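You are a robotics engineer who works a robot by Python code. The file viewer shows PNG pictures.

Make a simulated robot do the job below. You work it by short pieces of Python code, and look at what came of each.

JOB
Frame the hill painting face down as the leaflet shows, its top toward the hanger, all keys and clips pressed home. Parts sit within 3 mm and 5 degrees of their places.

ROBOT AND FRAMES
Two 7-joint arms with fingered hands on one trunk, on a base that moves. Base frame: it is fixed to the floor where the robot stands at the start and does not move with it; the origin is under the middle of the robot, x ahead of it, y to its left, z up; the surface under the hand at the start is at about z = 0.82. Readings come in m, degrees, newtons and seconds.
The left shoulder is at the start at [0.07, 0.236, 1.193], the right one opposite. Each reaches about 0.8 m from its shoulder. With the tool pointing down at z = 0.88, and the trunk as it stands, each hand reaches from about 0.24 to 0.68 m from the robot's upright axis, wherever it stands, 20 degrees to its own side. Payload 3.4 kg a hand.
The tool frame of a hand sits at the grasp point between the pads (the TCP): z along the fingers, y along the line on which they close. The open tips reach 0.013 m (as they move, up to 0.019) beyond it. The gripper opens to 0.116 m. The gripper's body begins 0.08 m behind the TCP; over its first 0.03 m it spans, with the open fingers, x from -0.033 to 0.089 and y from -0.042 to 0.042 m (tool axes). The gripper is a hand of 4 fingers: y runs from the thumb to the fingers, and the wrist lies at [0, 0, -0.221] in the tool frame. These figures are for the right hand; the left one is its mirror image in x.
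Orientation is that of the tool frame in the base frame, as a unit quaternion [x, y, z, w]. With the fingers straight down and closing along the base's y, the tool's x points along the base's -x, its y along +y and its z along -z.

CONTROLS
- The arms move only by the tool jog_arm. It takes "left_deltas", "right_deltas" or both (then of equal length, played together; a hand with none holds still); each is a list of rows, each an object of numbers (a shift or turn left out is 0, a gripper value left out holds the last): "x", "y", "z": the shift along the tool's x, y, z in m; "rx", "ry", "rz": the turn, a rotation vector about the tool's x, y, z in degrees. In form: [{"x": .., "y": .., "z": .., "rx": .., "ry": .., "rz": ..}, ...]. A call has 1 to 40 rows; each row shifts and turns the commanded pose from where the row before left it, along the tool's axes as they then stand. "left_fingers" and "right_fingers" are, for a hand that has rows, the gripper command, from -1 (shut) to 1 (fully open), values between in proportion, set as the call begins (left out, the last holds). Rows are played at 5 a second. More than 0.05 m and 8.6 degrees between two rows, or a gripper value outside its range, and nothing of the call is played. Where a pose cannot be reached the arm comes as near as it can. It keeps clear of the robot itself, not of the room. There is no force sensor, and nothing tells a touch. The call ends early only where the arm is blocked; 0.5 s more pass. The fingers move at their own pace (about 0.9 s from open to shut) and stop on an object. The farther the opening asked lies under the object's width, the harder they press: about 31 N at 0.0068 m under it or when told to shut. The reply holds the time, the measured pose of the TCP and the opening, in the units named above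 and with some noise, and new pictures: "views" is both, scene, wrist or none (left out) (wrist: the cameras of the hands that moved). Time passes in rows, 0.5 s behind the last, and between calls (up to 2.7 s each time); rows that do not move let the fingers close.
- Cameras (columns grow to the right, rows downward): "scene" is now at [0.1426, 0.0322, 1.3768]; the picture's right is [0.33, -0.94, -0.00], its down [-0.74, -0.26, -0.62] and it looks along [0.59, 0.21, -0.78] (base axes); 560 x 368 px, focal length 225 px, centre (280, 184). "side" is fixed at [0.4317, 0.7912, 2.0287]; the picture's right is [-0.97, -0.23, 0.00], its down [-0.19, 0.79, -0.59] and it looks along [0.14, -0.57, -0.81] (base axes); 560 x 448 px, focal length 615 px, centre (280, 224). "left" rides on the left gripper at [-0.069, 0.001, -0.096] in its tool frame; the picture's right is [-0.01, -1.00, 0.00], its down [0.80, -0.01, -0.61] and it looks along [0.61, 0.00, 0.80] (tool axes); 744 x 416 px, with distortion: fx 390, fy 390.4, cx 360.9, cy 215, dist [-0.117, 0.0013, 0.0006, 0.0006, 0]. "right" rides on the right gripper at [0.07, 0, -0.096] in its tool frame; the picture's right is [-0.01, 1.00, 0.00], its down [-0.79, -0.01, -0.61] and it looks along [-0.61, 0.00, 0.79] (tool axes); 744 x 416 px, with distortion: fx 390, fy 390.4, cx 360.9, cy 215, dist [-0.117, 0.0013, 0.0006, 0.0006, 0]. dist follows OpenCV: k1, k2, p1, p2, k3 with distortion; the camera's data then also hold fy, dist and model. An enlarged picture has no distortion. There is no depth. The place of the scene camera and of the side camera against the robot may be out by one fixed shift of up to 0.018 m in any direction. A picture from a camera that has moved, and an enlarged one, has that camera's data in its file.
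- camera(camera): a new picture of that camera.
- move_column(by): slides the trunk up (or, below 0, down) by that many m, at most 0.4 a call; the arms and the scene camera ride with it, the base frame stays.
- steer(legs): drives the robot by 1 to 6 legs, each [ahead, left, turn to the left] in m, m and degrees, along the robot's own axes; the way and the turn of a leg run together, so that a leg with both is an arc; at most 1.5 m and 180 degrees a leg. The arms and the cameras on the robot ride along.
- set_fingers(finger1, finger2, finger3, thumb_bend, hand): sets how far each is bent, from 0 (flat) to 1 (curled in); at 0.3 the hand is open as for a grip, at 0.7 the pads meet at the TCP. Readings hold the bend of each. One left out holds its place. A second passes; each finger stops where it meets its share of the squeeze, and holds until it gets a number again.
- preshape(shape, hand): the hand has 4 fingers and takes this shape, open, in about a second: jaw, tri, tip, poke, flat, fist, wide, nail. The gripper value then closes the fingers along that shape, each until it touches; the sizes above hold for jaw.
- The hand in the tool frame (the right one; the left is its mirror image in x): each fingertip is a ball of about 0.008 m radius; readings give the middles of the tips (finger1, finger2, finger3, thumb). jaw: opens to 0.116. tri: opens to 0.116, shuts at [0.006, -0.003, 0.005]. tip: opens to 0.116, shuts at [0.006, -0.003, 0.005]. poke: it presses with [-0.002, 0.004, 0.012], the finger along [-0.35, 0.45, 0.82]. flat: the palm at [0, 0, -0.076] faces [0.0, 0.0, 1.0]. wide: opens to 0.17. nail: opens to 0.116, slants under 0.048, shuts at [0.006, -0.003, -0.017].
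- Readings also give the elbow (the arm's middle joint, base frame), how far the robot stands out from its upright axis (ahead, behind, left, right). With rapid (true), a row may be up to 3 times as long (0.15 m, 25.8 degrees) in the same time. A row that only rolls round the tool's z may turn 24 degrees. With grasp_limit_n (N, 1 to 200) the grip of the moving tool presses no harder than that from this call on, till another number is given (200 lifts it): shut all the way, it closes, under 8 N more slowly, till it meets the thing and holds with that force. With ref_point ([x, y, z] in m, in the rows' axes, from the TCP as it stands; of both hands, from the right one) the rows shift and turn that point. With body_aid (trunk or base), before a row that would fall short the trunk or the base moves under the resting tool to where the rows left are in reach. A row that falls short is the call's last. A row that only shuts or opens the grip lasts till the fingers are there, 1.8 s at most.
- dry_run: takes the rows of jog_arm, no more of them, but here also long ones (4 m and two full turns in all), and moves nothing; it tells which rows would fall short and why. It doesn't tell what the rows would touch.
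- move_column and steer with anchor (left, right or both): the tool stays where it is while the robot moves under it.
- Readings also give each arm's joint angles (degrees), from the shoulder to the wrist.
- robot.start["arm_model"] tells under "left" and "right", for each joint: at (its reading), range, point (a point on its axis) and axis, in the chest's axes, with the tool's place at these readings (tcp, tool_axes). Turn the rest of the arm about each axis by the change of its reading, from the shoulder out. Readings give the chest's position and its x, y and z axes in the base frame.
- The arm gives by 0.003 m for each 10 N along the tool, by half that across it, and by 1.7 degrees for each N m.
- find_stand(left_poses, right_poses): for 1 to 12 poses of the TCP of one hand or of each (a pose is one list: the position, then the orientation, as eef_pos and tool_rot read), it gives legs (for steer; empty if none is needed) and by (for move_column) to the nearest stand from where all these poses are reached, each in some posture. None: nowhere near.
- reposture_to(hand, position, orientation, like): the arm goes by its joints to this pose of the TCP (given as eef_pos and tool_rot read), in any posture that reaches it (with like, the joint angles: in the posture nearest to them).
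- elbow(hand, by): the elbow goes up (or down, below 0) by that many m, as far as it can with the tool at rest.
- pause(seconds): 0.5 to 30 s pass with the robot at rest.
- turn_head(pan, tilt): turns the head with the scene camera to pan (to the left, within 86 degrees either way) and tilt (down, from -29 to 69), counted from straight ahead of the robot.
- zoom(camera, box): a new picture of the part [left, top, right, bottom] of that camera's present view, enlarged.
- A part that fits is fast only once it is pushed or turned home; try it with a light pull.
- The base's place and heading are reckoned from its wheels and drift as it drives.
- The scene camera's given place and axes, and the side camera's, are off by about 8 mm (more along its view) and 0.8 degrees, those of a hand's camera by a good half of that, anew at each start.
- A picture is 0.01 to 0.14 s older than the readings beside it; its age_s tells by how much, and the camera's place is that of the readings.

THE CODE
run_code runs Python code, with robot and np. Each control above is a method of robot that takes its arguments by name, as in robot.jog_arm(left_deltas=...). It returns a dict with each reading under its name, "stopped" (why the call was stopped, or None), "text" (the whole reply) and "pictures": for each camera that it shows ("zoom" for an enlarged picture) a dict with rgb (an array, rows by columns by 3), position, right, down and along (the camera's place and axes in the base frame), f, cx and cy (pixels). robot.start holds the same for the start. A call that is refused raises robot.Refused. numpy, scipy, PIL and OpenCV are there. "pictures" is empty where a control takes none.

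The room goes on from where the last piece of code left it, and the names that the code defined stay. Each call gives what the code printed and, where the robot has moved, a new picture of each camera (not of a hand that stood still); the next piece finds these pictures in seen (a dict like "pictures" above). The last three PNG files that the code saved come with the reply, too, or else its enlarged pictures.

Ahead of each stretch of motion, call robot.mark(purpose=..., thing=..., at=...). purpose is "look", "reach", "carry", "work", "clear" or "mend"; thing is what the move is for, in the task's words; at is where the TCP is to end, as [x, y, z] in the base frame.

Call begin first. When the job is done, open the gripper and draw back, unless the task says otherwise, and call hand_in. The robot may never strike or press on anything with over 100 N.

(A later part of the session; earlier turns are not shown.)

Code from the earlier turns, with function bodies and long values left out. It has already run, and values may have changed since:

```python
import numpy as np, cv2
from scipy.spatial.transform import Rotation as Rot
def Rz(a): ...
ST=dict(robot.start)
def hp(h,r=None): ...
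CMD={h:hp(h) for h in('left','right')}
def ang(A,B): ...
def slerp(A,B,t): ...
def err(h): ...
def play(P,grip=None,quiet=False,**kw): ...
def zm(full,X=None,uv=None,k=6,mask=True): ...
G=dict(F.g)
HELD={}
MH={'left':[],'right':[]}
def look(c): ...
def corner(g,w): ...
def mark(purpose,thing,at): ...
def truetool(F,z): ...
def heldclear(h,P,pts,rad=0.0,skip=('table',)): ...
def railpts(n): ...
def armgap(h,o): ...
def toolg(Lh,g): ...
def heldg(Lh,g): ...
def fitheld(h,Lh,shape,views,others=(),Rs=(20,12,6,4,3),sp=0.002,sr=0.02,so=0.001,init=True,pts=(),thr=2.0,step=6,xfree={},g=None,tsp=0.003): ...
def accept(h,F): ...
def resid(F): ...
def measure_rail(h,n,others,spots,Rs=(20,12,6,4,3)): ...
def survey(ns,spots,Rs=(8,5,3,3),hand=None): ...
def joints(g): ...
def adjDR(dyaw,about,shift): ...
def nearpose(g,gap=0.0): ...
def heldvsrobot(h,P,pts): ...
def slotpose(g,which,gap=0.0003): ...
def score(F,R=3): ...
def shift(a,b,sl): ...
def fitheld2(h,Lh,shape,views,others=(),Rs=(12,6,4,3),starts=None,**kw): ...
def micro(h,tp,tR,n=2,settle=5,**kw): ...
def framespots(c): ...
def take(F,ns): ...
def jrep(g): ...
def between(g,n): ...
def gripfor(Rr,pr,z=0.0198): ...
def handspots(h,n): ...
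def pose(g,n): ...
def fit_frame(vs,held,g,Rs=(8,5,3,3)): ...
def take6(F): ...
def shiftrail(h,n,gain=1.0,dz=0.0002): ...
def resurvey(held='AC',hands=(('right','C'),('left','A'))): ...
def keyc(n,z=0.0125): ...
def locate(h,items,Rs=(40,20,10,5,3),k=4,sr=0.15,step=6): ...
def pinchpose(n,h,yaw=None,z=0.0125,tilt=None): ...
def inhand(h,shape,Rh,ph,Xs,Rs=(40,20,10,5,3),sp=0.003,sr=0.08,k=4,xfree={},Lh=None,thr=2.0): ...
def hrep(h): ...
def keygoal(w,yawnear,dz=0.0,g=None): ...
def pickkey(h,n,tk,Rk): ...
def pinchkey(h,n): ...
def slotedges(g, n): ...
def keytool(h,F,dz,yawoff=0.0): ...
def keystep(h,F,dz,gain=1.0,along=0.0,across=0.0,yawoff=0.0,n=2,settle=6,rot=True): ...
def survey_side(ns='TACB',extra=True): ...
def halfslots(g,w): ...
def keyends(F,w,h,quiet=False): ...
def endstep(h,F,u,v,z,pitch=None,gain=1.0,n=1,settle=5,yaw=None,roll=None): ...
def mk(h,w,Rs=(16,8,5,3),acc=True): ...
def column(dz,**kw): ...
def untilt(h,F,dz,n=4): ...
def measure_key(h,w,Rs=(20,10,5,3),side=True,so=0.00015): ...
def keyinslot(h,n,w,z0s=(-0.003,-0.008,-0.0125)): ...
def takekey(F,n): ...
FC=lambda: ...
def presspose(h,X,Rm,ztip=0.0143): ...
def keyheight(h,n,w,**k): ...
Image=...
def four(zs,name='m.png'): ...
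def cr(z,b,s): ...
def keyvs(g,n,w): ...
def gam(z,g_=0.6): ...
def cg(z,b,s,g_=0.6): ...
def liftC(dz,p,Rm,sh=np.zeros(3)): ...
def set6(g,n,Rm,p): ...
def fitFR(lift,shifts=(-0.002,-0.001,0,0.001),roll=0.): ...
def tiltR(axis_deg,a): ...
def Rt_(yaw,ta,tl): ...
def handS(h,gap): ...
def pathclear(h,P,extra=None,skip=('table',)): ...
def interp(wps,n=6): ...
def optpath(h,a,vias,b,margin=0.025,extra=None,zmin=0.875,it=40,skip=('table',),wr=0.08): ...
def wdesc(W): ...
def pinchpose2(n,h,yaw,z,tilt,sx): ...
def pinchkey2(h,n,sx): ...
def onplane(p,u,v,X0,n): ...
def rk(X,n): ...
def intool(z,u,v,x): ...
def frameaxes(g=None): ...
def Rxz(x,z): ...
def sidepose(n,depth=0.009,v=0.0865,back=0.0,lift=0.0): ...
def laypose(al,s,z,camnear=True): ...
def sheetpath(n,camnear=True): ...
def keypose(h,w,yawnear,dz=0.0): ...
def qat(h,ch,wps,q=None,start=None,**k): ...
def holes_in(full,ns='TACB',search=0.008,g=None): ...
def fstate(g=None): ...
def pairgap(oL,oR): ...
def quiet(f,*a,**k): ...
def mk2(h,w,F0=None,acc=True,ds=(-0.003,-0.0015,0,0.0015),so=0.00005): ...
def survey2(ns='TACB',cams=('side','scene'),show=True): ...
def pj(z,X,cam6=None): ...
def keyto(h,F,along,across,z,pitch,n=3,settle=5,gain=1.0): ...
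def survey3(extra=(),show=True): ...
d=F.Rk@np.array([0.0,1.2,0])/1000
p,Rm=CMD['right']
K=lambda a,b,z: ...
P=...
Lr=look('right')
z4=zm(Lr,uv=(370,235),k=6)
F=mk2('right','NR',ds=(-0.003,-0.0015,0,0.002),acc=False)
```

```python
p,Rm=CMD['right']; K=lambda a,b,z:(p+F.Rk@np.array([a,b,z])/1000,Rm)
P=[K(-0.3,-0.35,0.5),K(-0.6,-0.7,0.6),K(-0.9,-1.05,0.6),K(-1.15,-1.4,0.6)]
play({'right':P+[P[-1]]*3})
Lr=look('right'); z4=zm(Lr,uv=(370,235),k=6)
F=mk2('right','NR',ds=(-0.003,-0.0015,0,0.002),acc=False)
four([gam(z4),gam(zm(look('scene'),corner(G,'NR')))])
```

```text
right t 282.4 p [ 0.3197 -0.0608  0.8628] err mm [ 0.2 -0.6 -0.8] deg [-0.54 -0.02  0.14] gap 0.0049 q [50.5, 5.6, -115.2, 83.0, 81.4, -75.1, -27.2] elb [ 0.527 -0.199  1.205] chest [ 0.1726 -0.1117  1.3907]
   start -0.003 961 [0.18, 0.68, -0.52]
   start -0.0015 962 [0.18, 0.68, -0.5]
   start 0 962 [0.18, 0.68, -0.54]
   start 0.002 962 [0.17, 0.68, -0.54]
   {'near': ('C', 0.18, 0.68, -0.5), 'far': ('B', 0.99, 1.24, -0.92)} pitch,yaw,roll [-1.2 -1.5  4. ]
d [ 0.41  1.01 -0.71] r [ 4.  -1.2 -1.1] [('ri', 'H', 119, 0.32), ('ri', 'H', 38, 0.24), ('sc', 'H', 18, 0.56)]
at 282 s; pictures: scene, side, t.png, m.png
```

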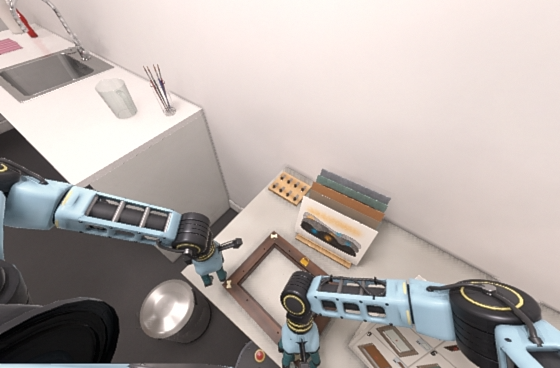

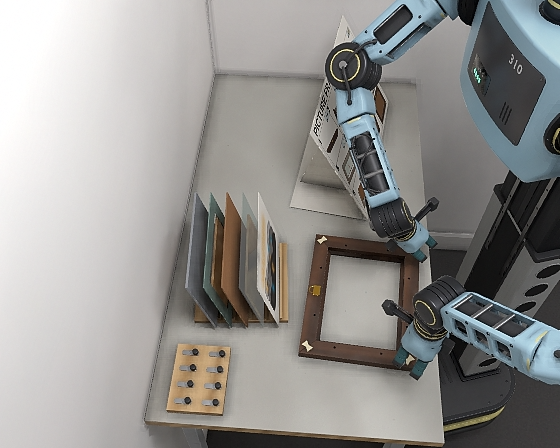

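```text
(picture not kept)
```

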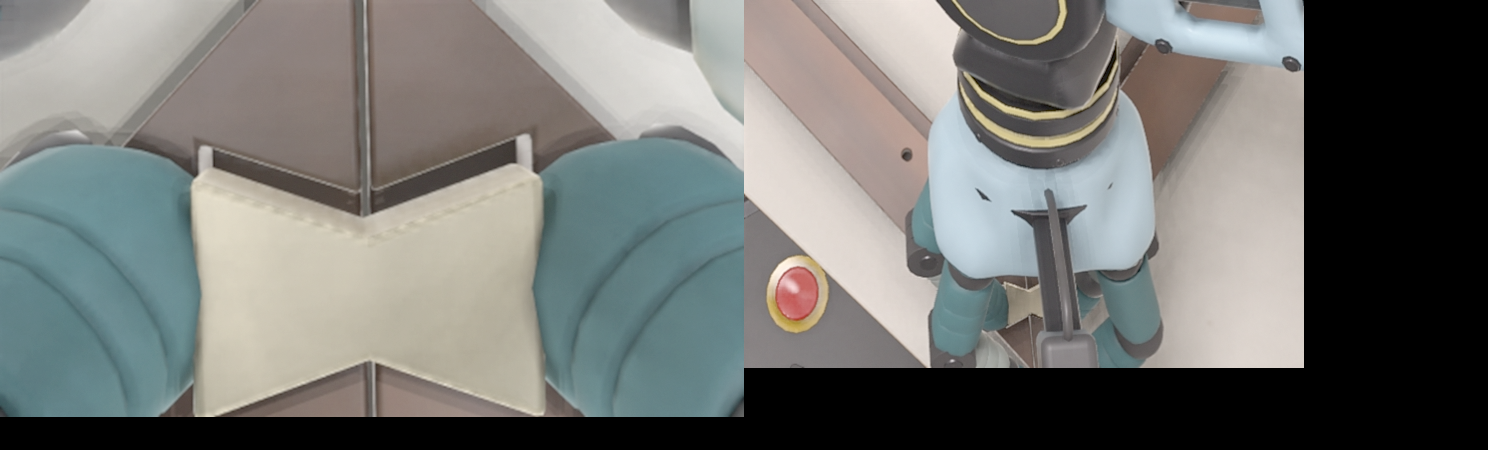

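```python
p,Rm=CMD['right']; K=lambda a,b,z:(p+F.Rk@np.array([a,b,z])/1000,Rm)
P=[K(-0.1,-0.3,0.6),K(-0.2,-0.7,0.7),K(-0.3,-1.1,0.6),K(-0.3,-1.1,0.0),K(-0.3,-1.1,-0.8),K(-0.3,-1.1,-1.5)]
play({'right':P+[P[-1]]*3})
Lr=look('right'); z4=zm(Lr,uv=(370,235),k=6)
F=mk2('right','NR',ds=(-0.003,-0.0015,0,0.002),acc=False)
four([gam(z4),gam(zm(look('scene'),corner(G,'NR')))])
```

```text
right t 284.3 p [ 0.3199 -0.062   0.8638] err mm [ 1.3 -1.1  1.7] deg [-0.29 -0.03  0.1 ] gap 0.0049 q [50.4, 5.7, -115.3, 83.2, 81.3, -75.0, -27.2] elb [ 0.527 -0.199  1.205] chest [ 0.1722 -0.1117  1.3908]
   start -0.003 986 [0.2, -0.73, 0.29]
   start -0.0015 940 [0.22, -0.69, -0.07]
   start 0 984 [0.19, -0.72, 0.28]
   start 0.002 984 [0.2, -0.72, 0.3]
   {'near': ('C', 0.2, -0.73, 0.29), 'far': ('B', 0.93, -0.36, -0.11)} pitch,yaw,roll [-1.2 -1.   0.3]
d [ 0.37 -0.49  0.09] r [ 0.3 -1.2 -0.7] [('ri', 'H', 125, 0.29), ('ri', 'H', 39, 0.25), ('sc', 'H', 17, 0.81)]
at 284 s; pictures: scene, side, t.png, m.png
```

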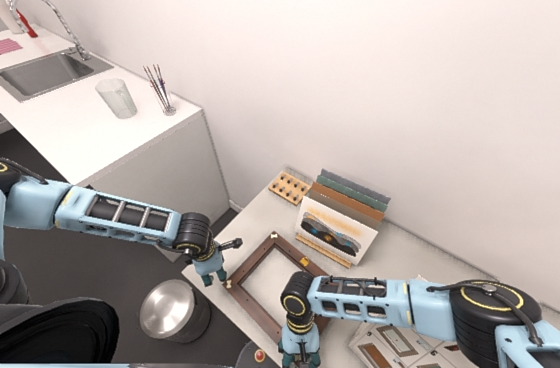

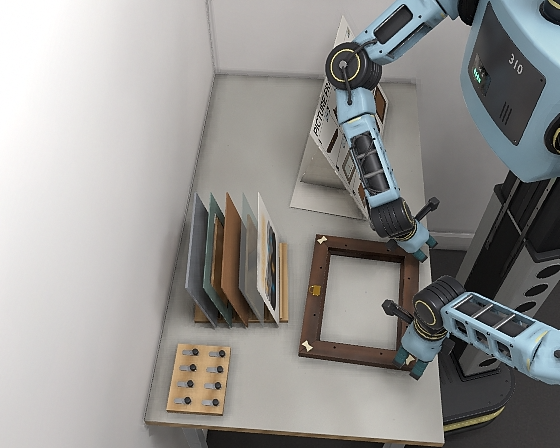

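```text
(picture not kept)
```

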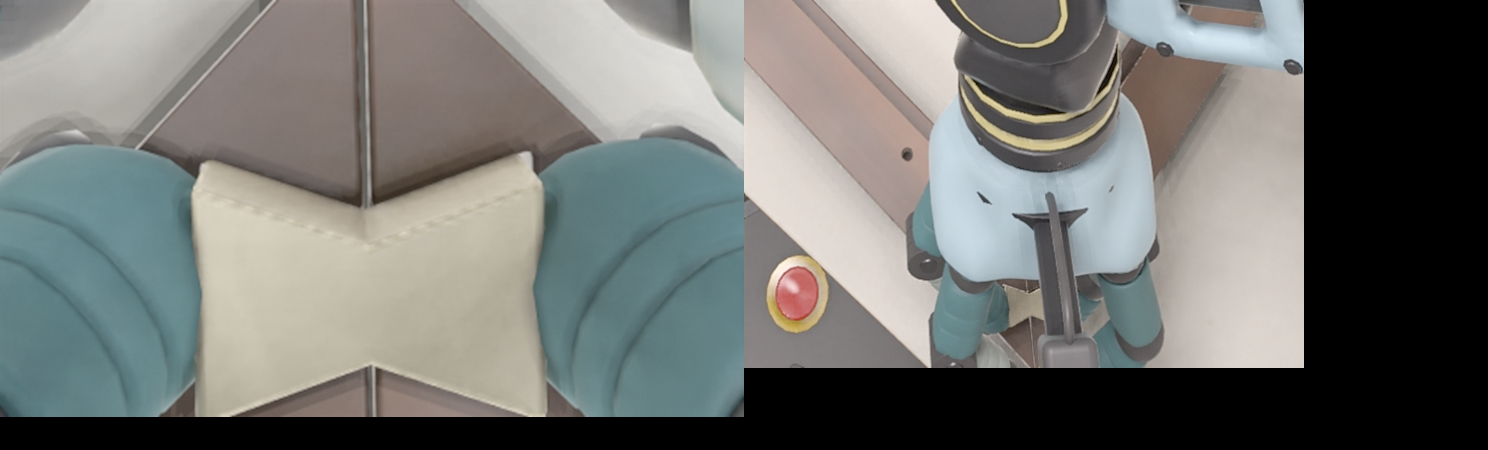

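```python
p,Rm=CMD['right']; K=lambda a,b,z:(p+F.Rk@np.array([a,b,z])/1000,Rz(np.radians(0.6))@Rm)
play({'right':[K(-0.3,0.3,4),K(-0.4,0.5,7.5),K(-0.4,0.5,6),K(-0.4,0.5,4.2)]+[K(-0.4,0.5,4.2)]*4})
F=mk2('right','NR',ds=(-0.002,0,0.002),acc=False)
four([gam(zm(look('right'),uv=(370,235),k=6))])
```

```text
right t 286.0 p [ 0.32   -0.0623  0.8658] err mm [ 1.4 -2.1 -0.5] deg [-0.58  0.03 -0.04] gap 0.0049 q [50.5, 5.5, -115.2, 83.4, 81.2, -75.4, -27.2] elb [ 0.527 -0.199  1.205] chest [ 0.1724 -0.1116  1.3907]
   start -0.002 929 [1.27, -1.51, 0.69]
   start 0 929 [1.26, -1.6, 0.74]
   start 0.002 931 [1.26, -1.6, 0.75]
   {'near': ('C', 1.26, -1.6, 0.75), 'far': ('B', 0.16, -1.29, 0.56)} pitch,yaw,roll [-0.5 -0.7  0.3]
d [-0.55 -1.39  0.66] r [ 0.3 -0.5 -0.4] [('ri', 'H', 126, 0.3), ('ri', 'H', 39, 0.26), ('sc', 'H', 17, 0.9)]
at 286 s; pictures: scene, side, t.png, m.png
```

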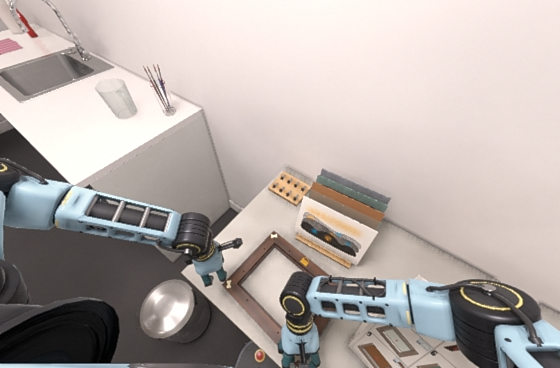

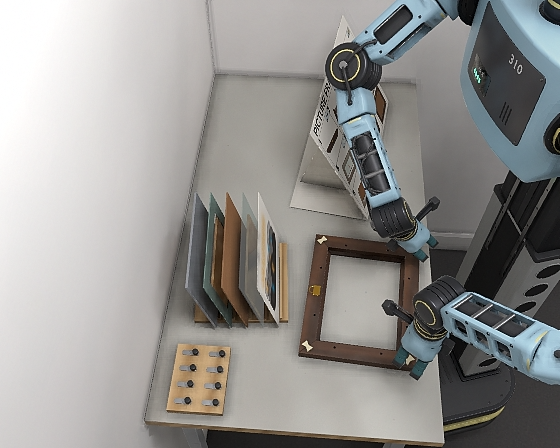

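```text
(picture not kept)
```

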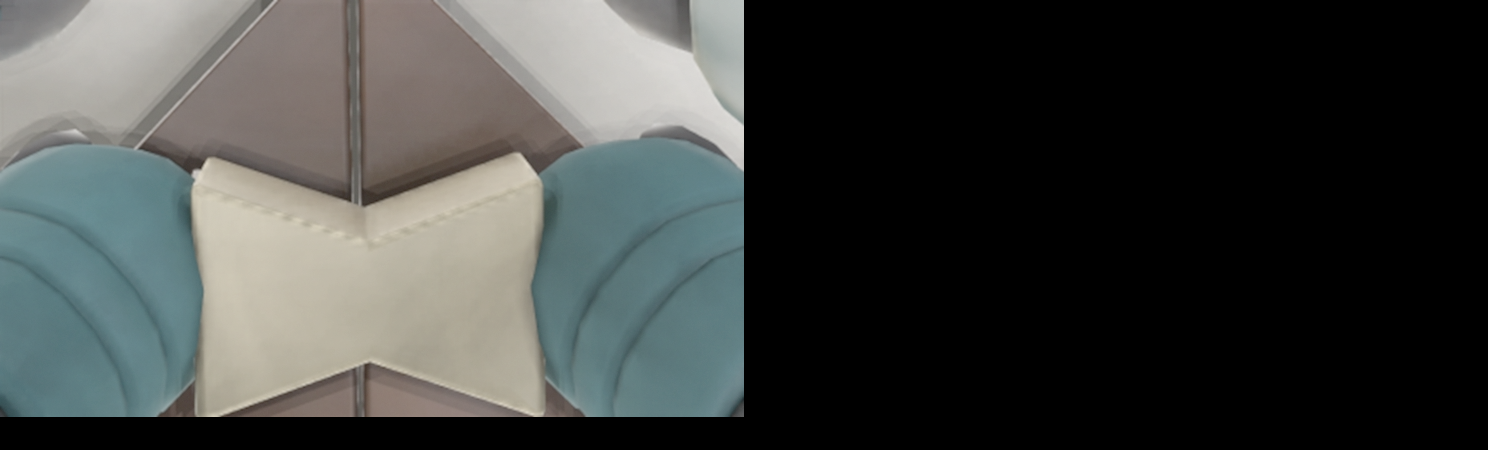

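```python
p,Rm=CMD['right']; K=lambda a,b,z:(p+F.Rk@np.array([a,b,z])/1000,Rm)
play({'right':[K(0.35,0.7,0),K(0.7,1.35,0)]+[K(0.7,1.35,0)]*4})
F=mk2('right','NR',ds=(-0.002,0,0.002),acc=False)
four([gam(zm(look('right'),uv=(370,235),k=6))])
```

```text
right t 287.3 p [ 0.3205 -0.061   0.8651] err mm [ 0.5 -1.4 -1.2] deg [-0.55  0.04  0.06] gap 0.0049 q [50.4, 5.3, -115.1, 82.9, 81.4, -75.5, -27.6] elb [ 0.523 -0.2    1.208] chest [ 0.1724 -0.1116  1.3907]
   start -0.002 962 [1.25, 0.44, 0.11]
   start 0 962 [1.25, 0.44, 0.09]
   start 0.002 963 [1.26, 0.45, 0.06]
   {'near': ('C', 1.26, 0.45, 0.06), 'far': ('B', 0.14, 0.71, -0.13)} pitch,yaw,roll [-0.6 -0.8  0.4]
d [-0.56  0.64 -0.03] r [ 0.4 -0.6 -0.4] [('ri', 'H', 127, 0.34), ('ri', 'H', 39, 0.27), ('sc', 'H', 17, 0.6)]
at 287 s; pictures: scene, side, t.png, m.png
```

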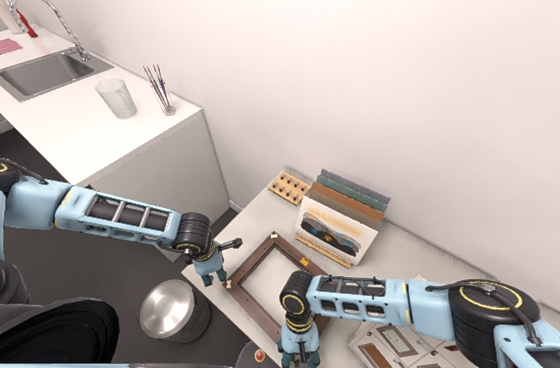

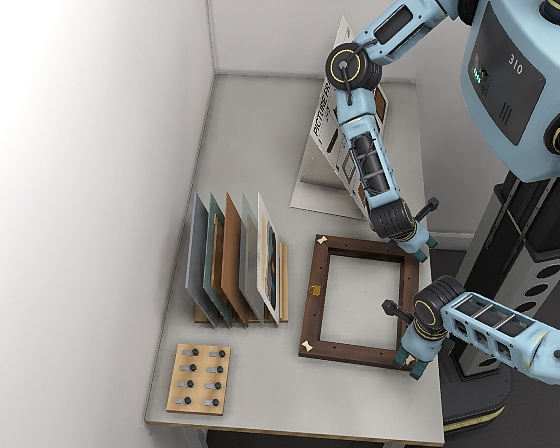

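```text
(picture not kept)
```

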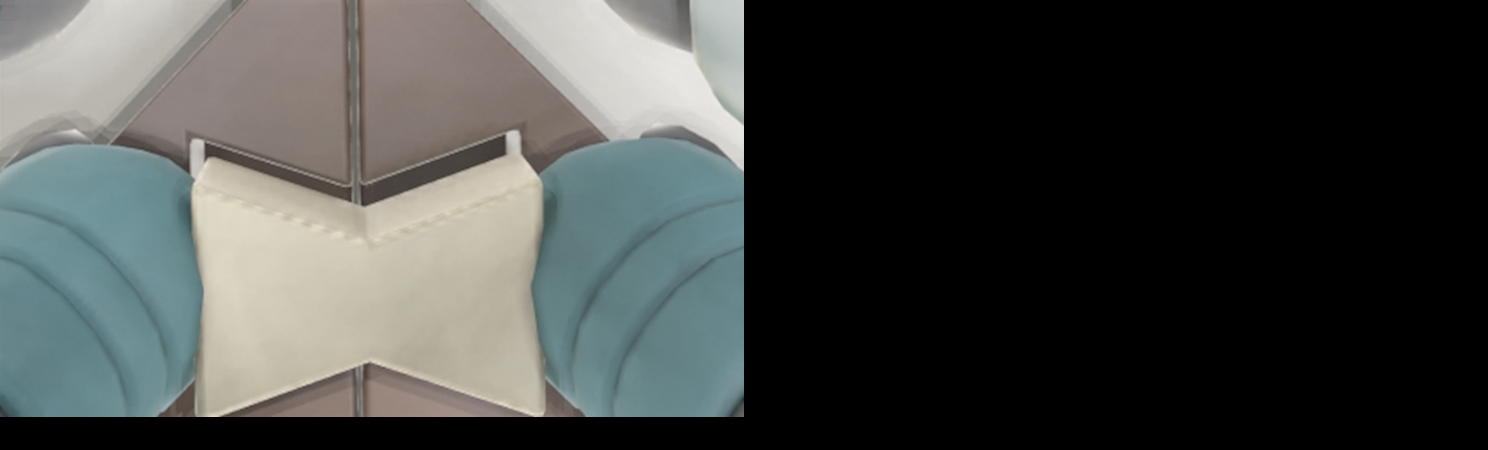

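```python
def keyroll(h,F,along,across,z,roll,n=3,settle=4):
    Ro,po=heldg(F.Lh,F.g); Rg=F.Rk@Rot.from_euler('x',roll,degrees=True).as_matrix(); pg=F.pk+F.Rk@np.array([along,across,z])/1000
    p,Rm=CMD[h]; P=[]
    for t in np.linspace(0,1,n+1)[1:]:
        dR=slerp(Ro,Rg,t)@Ro.T; P.append((po+(pg-po)*t+dR@(p-po),dR@Rm))
    play({h:P+[P[-1]]*settle},quiet=True); print('step',(F.Rk.T@(pg-po)*1000).round(2),round(ang(Ro,Rg),1))
accept('right',F)
keyroll('right',F,0.0,0.9,-0.5,7.5,n=3)
F=mk2('right','NR',ds=(-0.002,0,0.002),acc=False)
four([gam(zm(look('right'),uv=(370,235),k=6))])
```

```text
true-cmd [-0.75  0.06 -1.17] [-0.43  0.01 -0.02] true-reading [-1.27  1.51  0.02] [ 0.12 -0.03 -0.08]
step [ 0.56  0.26 -0.47] 7.1
   start -0.002 972 [0.82, -0.54, 0.99]
   start 0 976 [0.82, -0.54, 0.99]
   start 0.002 974 [0.82, -0.54, 0.99]
   {'near': ('B', 0.82, -0.54, 0.99), 'far': ('C', 0.3, -0.54, 0.77)} pitch,yaw,roll [-0.6  0.7 -7.7]
d [0.26 0.59 0.88] r [7.7 0.7 0.3] [('ri', 'H', 125, 0.3), ('ri', 'H', 37, 0.18), ('si', 'H', 12, 0.08)]
at 289 s; pictures: scene, right, side, t.png, m.png
```

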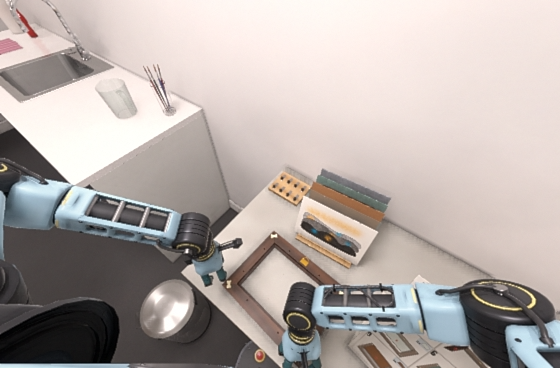

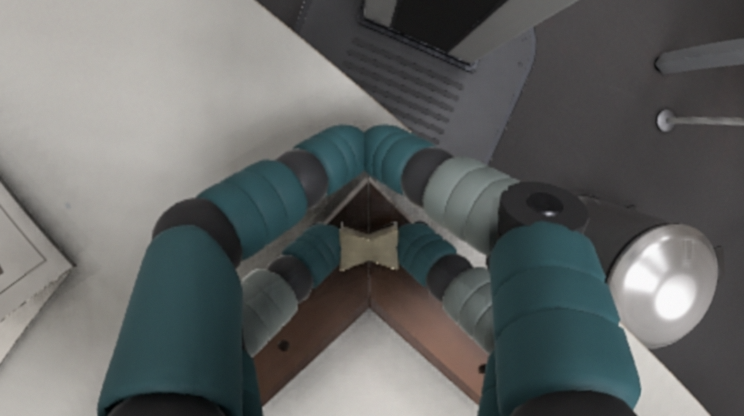

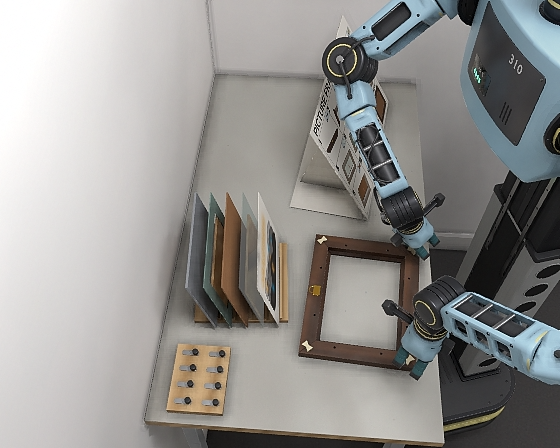

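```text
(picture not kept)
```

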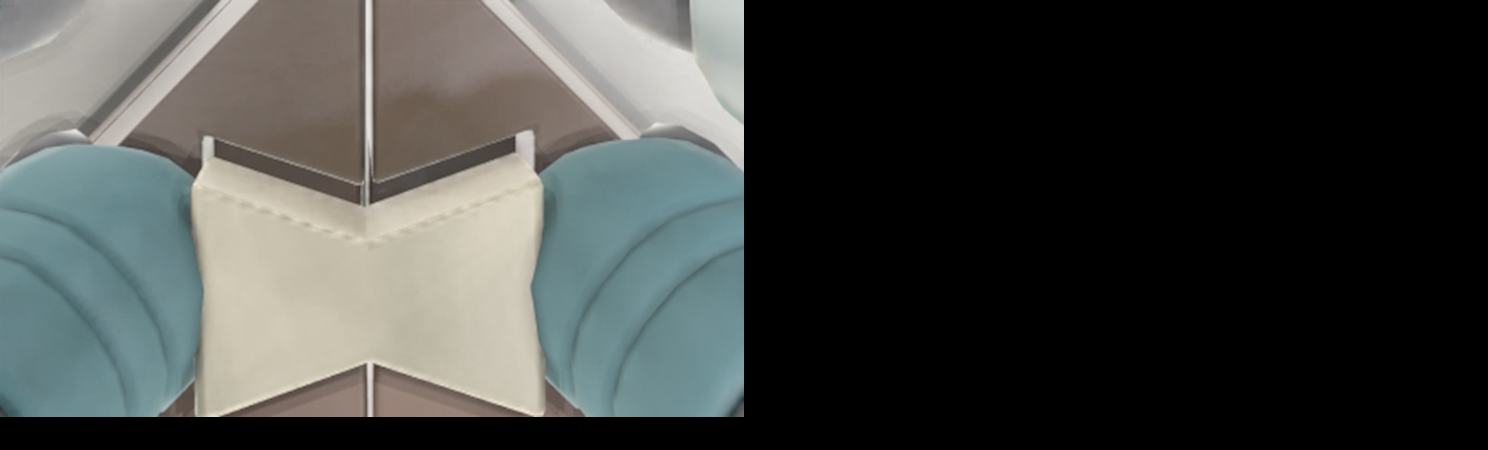

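```python
import inspect, time
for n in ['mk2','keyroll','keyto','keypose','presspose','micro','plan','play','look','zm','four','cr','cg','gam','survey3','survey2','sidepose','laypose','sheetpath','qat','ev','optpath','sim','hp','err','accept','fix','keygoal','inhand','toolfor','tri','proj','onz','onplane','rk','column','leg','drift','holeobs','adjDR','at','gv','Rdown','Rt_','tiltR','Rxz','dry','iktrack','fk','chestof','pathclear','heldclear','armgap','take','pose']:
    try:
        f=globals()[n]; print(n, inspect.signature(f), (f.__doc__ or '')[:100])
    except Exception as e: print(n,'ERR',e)
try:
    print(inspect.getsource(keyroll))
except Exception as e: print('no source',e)
```

```text
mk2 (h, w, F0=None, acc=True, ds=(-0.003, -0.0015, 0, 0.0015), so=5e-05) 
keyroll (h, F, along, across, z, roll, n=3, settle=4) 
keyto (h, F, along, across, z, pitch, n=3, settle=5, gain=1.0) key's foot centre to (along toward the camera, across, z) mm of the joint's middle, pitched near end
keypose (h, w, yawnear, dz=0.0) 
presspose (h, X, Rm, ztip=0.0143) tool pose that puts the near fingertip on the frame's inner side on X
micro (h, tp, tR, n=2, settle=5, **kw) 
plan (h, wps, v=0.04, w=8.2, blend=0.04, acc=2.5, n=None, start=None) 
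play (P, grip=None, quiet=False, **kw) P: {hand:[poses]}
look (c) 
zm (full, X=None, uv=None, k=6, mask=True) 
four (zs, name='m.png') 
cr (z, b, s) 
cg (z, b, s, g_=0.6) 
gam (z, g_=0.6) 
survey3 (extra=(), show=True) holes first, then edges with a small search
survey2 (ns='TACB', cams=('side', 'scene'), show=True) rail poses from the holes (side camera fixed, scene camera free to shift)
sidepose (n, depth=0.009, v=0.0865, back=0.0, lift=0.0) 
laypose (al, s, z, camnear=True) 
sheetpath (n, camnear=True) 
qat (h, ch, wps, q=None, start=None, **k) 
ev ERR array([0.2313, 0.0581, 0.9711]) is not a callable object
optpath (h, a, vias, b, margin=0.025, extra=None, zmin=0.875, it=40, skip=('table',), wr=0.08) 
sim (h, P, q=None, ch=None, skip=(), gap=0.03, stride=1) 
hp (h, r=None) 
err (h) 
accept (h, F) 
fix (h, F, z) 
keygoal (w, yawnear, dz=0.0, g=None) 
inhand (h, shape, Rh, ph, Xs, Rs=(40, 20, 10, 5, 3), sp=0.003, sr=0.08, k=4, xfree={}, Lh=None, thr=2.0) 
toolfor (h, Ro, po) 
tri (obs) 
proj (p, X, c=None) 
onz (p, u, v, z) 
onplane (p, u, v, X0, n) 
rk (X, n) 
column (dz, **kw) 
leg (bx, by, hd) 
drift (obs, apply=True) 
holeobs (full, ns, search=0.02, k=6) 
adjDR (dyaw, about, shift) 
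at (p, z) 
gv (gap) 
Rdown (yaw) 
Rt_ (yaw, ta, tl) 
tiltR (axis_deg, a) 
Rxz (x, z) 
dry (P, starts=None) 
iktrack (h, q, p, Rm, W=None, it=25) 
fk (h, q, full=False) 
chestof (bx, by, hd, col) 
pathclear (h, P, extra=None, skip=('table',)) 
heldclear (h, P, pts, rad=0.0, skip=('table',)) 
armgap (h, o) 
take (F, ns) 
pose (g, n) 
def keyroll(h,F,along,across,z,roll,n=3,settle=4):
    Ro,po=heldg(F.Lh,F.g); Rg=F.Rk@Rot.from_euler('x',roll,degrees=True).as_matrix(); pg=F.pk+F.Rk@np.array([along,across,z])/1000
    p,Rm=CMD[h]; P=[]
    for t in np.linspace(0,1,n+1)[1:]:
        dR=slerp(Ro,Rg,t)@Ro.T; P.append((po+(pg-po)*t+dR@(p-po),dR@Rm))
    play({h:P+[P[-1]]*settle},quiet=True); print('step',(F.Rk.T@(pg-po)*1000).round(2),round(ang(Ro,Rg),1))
at 289 s; pictures: none, as the robot has not moved
```

```python
mark('work','key into near-right corner slot',(CMD['right'][0]+[0,0,-0.003]).tolist())
keyroll('right',F,0,0.5,-0.7,7.0)
F=mk2('right','NR',acc=False)
print(ST['right_fingertips'],ST.get('right_gripper_opening'), err('right'))
print([ (v['cam'],v['rgb'].shape) for v in F.vs])
four([gam(v) for v in F.vs[:4]])
```

```text
step [-0.26 -0.09 -1.58] 1.0
   start -0.003 992 [0.91, -0.5, -0.05]
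   start -0.0015 995 [0.91, -0.5, -0.04]
   start 0 994 [0.91, -0.5, -0.04]
   start 0.0015 1053 [-0.04, 0.13, 0.54]
   {'near': ('B', -0.04, 0.13, 0.54), 'far': ('C', 1.22, 0.22, 0.22)} pitch,yaw,roll [-0.9  0.5 -6.7]
d [-0.63 -0.12  0.38] r [6.7 0.9 0.1] [('ri', 'H', 127, 0.43), ('ri', 'H', 39, 0.17), ('si', 'H', 11, 0.45), ('sc', 'H', 7, 0.54)]
[[0.0187, 0.0061, 0.0041], [-0.0188, 0.0175, 0.0039], [-0.0183, -0.0144, 0.0041], [0.0194, -0.0055, 0.0034]] None (array([-0.5201, -0.5808,  1.575 ]), array([-0.0241, -0.0966,  0.0875]))
Traceback (most recent call last):
  File "code211", line 5, in <module>
    print([ (v['cam'],v['rgb'].shape) for v in F.vs])
             ~^^^^^^^
TypeError: tuple indices must be integers or slices, not str
at 290 s; pictures: scene, side, t.png
```

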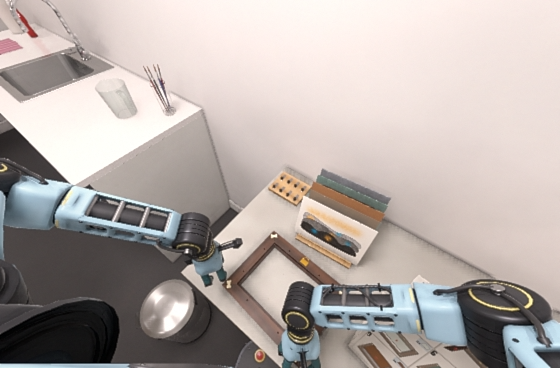

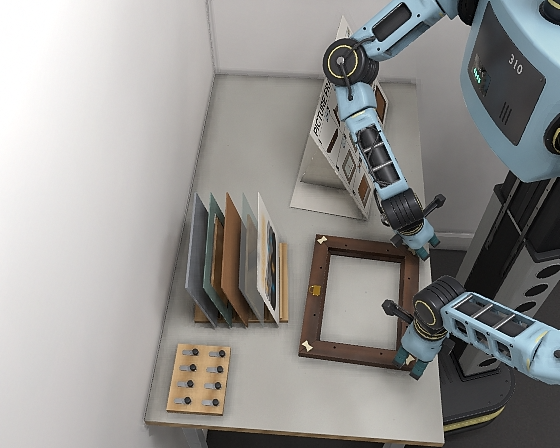

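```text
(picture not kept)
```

```python
print([(type(v), v[0]['cam'] if isinstance(v[0],dict) else None, len(v)) for v in F.vs])
zs=[v[0] for v in F.vs]
four([gam(z) for z in zs[:4]])
```

```text
[(<class 'tuple'>, 'right', 2), (<class 'tuple'>, 'right', 2), (<class 'tuple'>, 'side', 2), (<class 'tuple'>, 'scene', 2), (<class 'tuple'>, 'side', 2), (<class 'tuple'>, 'side', 2), (<class 'tuple'>, 'side', 2), (<class 'tuple'>, 'side', 2)]
at 290 s; pictures: m.png
```

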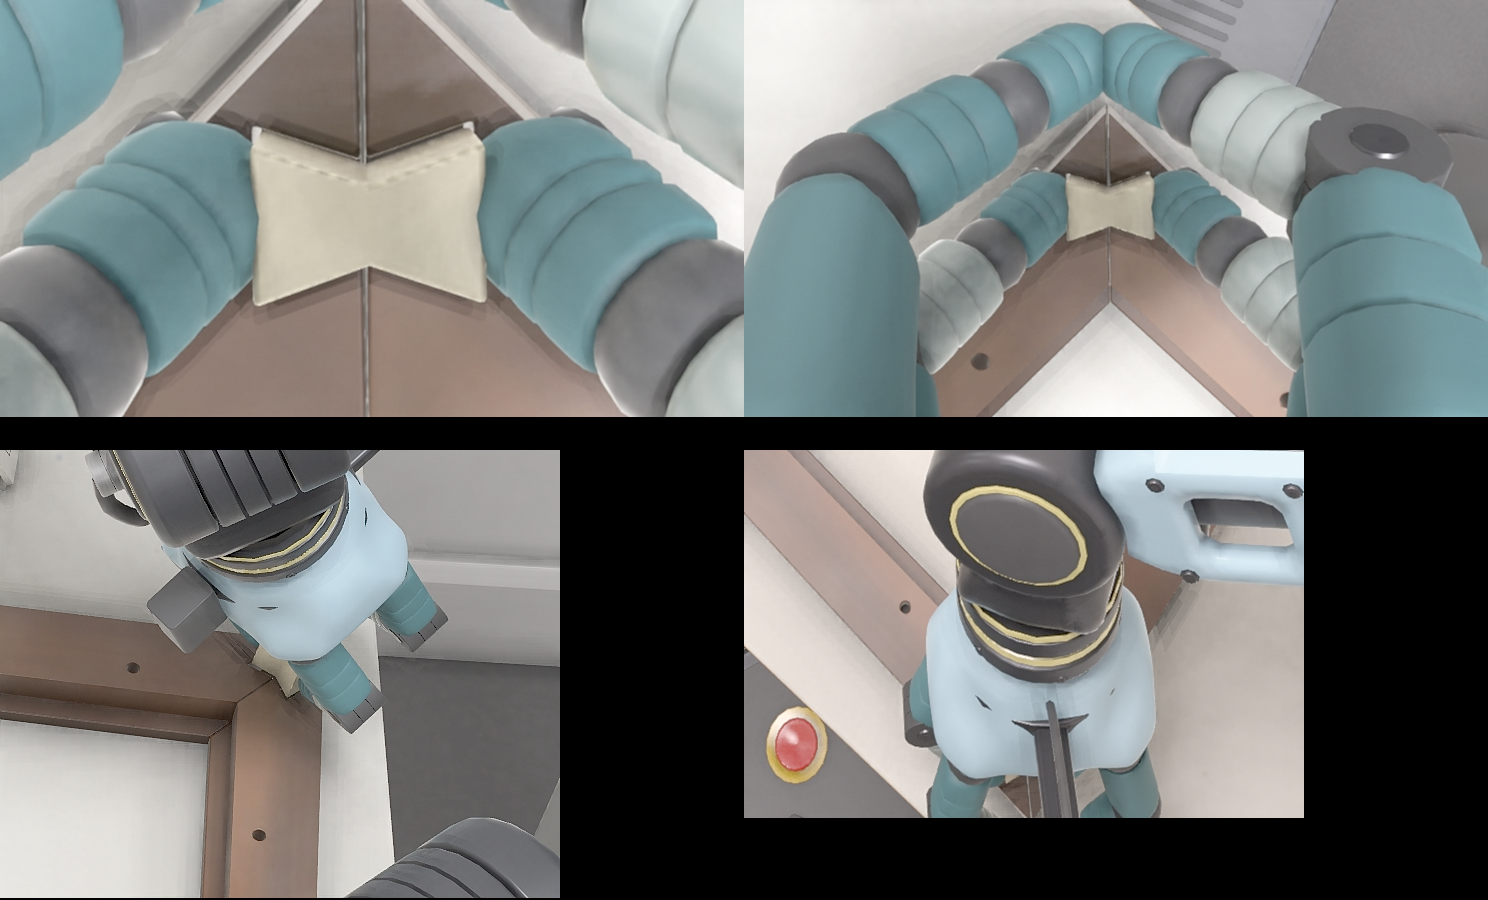

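```python
Lh=F.Lh; Ro,po=heldg(Lh,F.g)
z=zm(Lh,po+[0,0,0.002],k=6)
print(z['rgb'].shape, {k:round(G[k]*1000,2) for k in G if k[0]=='k' or k in('c','a','b','H')})
Image.fromarray(cg(z,(150,20,600,330),3,0.7)).save('m.png')
print(MH['right'][-4:])
```

```text
(417, 744, 3) {'H': 19.5, 'a': 4.1, 'b': 7.6, 'c': 10.3, 'ka': 3.5, 'kb': 6.9, 'kc': 10.0, 'kH': 15.8}
[array([ 0.7969,  1.5747,  0.5476, -0.1586, -0.0305,  0.1939]), array([ 1.3936,  1.1306, -0.0421, -0.2309,  0.1328,  0.2386]), array([ 1.3936,  1.1306, -0.0421, -0.2309,  0.1328,  0.2386]), array([ 0.2362, -1.3209,  0.6594, -0.1993, -0.0242,  0.2109])]
at 290 s; pictures: t.png, m.png
```

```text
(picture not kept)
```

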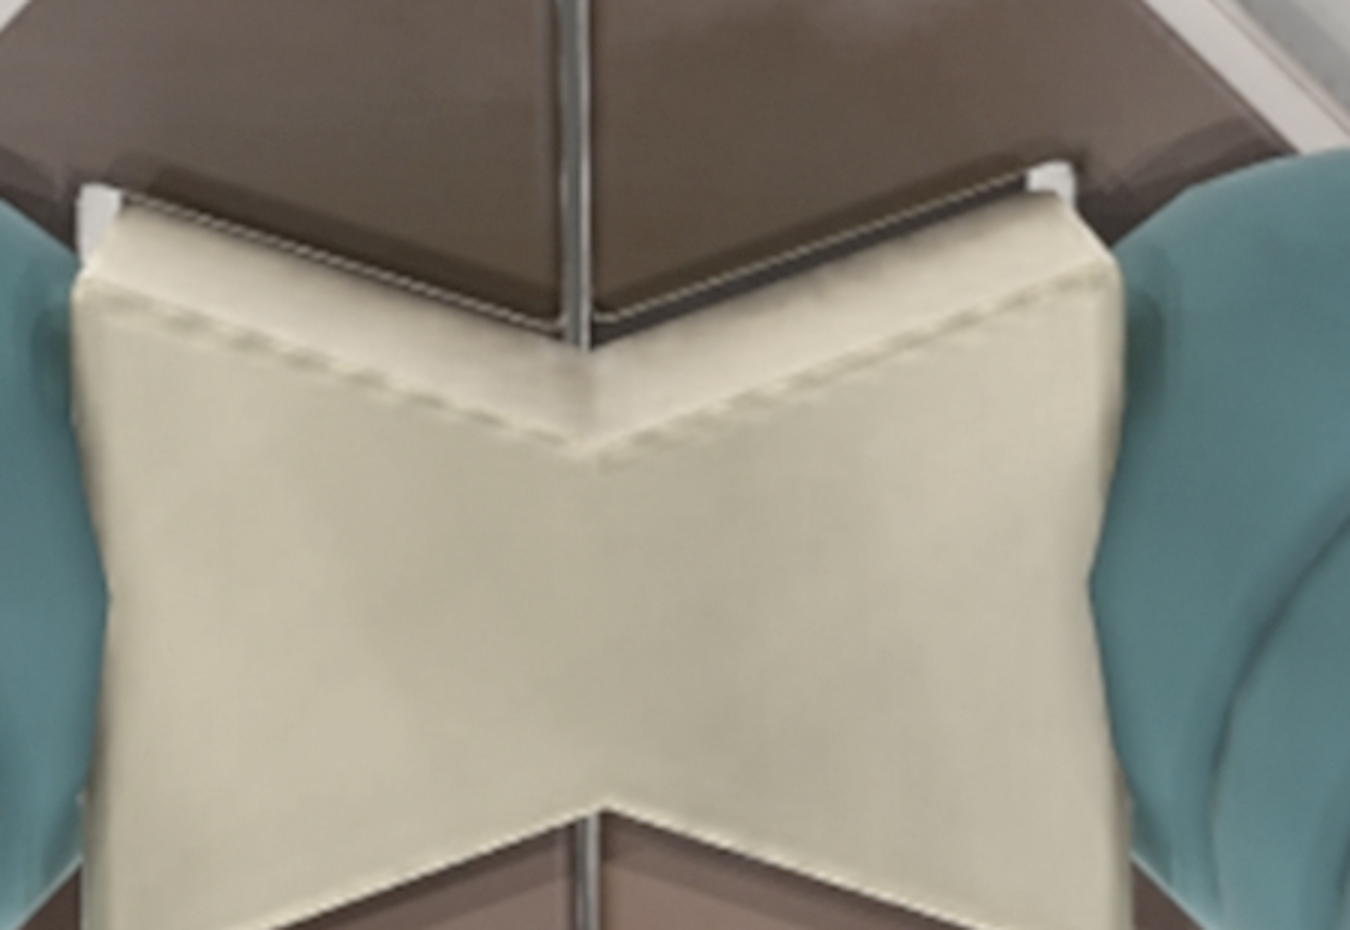

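```python
keyroll('right',F,-0.25,-0.1,-1.7,0.5)
F=mk2('right','NR',acc=False)
print(ST['right_fingertips'], err('right'))
Lh=F.Lh; Ro,po=heldg(Lh,F.g)
z=zm(Lh,po+[0,0,0.002],k=6)
Image.fromarray(cg(z,(150,20,600,400),3,0.7)).save('m.png')
```

```text
step [ 0.38  0.02 -2.08] 6.3
   start -0.003 910 [0.63, -0.46, -0.42]
   start -0.0015 926 [0.63, -0.47, -0.38]
   start 0 923 [0.64, -0.47, -0.4]
   start 0.0015 926 [0.64, -0.47, -0.4]
   {'near': ('C', 0.64, -0.47, -0.4), 'far': ('B', 0.5, -0.34, -0.52)} pitch,yaw,roll [-0.3 -0.7  1.7]
d [-0.07 -0.36 -0.46] r [ 1.7 -0.4 -0.4] [('ri', 'H', 124, 0.27), ('ri', 'H', 38, 0.19), ('sc', 'H', 16, 1.12)]
[[0.0187, 0.0061, 0.0041], [-0.0188, 0.0175, 0.0039], [-0.0188, -0.014, 0.0052], [0.0194, -0.0055, 0.0034]] (array([ 0.7557, -0.2696,  2.5291]), array([ 0.2472, -0.1144,  0.039 ]))
at 292 s; pictures: scene, right, side, t.png, m.png
```

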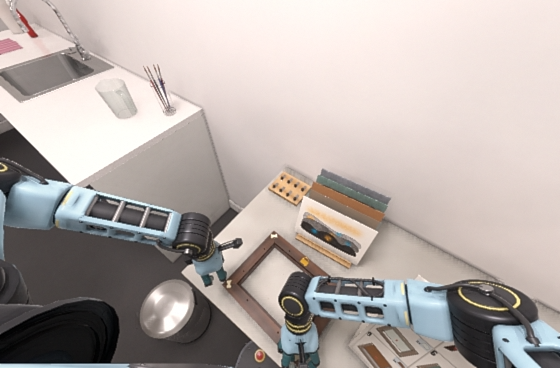

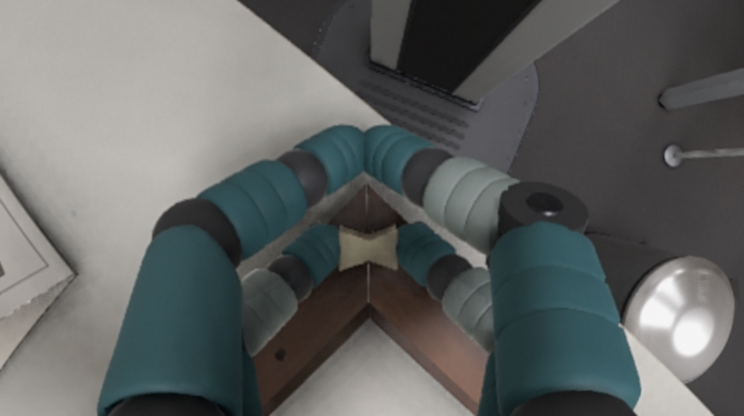

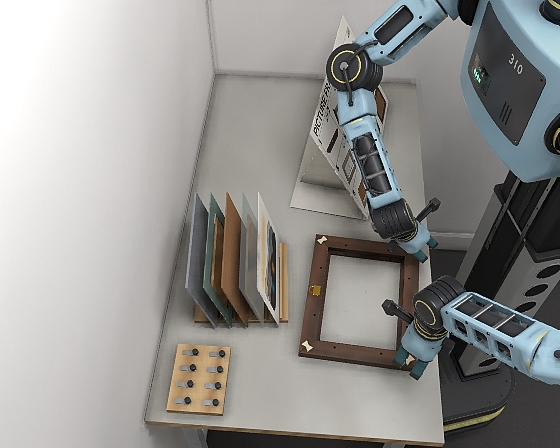

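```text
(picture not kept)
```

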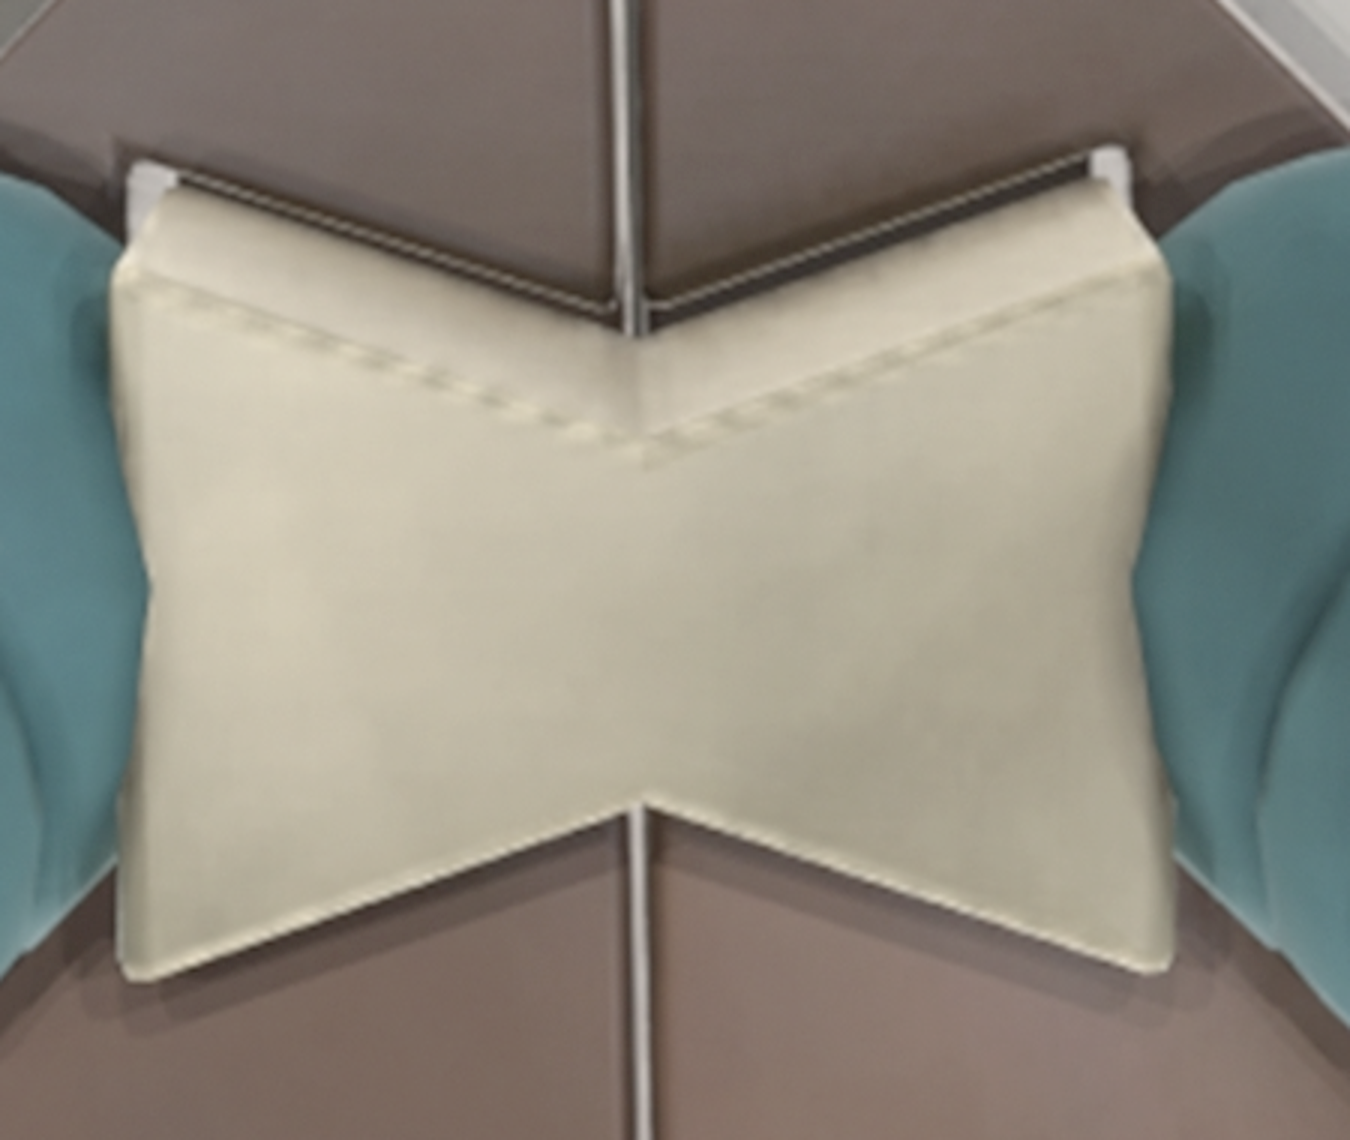

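```python
Lh=F.Lh; Ro,po=heldg(Lh,F.g)
t,Rt=truetool(F,Lh)
print('true tool',t.round(4),'tilt',np.degrees(np.arccos(-Rt[2,2])).round(1),'cmd',CMD['right'][0].round(4),'reading',hp('right')[0].round(4))
print('true-cmd',((t-CMD['right'][0])*1000).round(2))
top=0.8207+G['H']
T=np.array(ST['right_fingertips'])
for i in range(4):
    b=t+Rt@T[i]; nail=t+Rt@np.array([T[i,0],T[i,1]-np.sign(T[i,1])*0.001,0.0143])
    print(i,'ball bottom',round((b[2]-0.008-top)*1000,2),'nail',round((nail[2]-top)*1000,2))
print('key in tool',(Rt.T@(po-t)*1000).round(2), 'key foot z',round((po[2]-top)*1000,2))
print(HELD['right'][1]*1000)
print(ST['text'][-900:] if 'text' in ST else list(ST.keys()))
zs=[v[0] for v in F.vs]
four([gam(z) for z in zs[:4]])
```

```text
true tool [ 0.3185 -0.0608  0.8642] tilt 31.7 cmd [ 0.3193 -0.0599  0.8609] reading [ 0.3201 -0.0602  0.8634]
true-cmd [-0.77 -0.96  3.34]
0 ball bottom 22.29 nail 21.61
1 ball bottom 2.67 nail 1.82
2 ball bottom 1.84 nail 2.09
3 ball bottom 23.35 nail 22.07
key in tool [-25.33   1.14  13.15] key foot z -0.48
[-25.4157   1.239   13.3858]
0188, 0.0046], [-0.0187, -0.019, 0.0032]]
left_joint angles: [61.6, 69.9, -113.6, 123.5, -131.8, 56.8, -73.2]
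left_elbow: [0.1047, 0.3985, 1.3251]
right_eef_pos: [0.3182, -0.0594, 0.8634]
right_tool_rot: [-0.4, 0.874, -0.125, -0.247]
right_finger_gap: 0.0049
right_shape: jaw
right_bend: [0.71, 0.64, 0.66, 0.71]
right_fingertips: [[0.0187, 0.0061, 0.0041], [-0.0188, 0.0175, 0.0039], [-0.0188, -0.014, 0.0052], [0.0194, -0.0055, 0.0034]]
right_joint angles: [50.2, 5.0, -115.2, 82.9, 80.5, -75.9, -26.7]
right_elbow: [0.5206, -0.1976, 1.2054]
right joints allow a turn about the tool's z of: [200.0, -140.0]
trunk travel left (down, up): [-0.898, 0.042]
robot x, y, heading: [0.1733, -0.1115, 26.8]
stands out: [0.348, 0.263, 0.555, 0.301]
chest position: [0.1699, -0.1101, 1.3908]
chest axes: [[0.8945, 0.447, -0.0016], [-0.447, 0.8945, -0.0013], [0.0008, 0.0019, 1.0]]
head pan, tilt: [19.3, 51.2]
at 292 s; pictures: m.png
```

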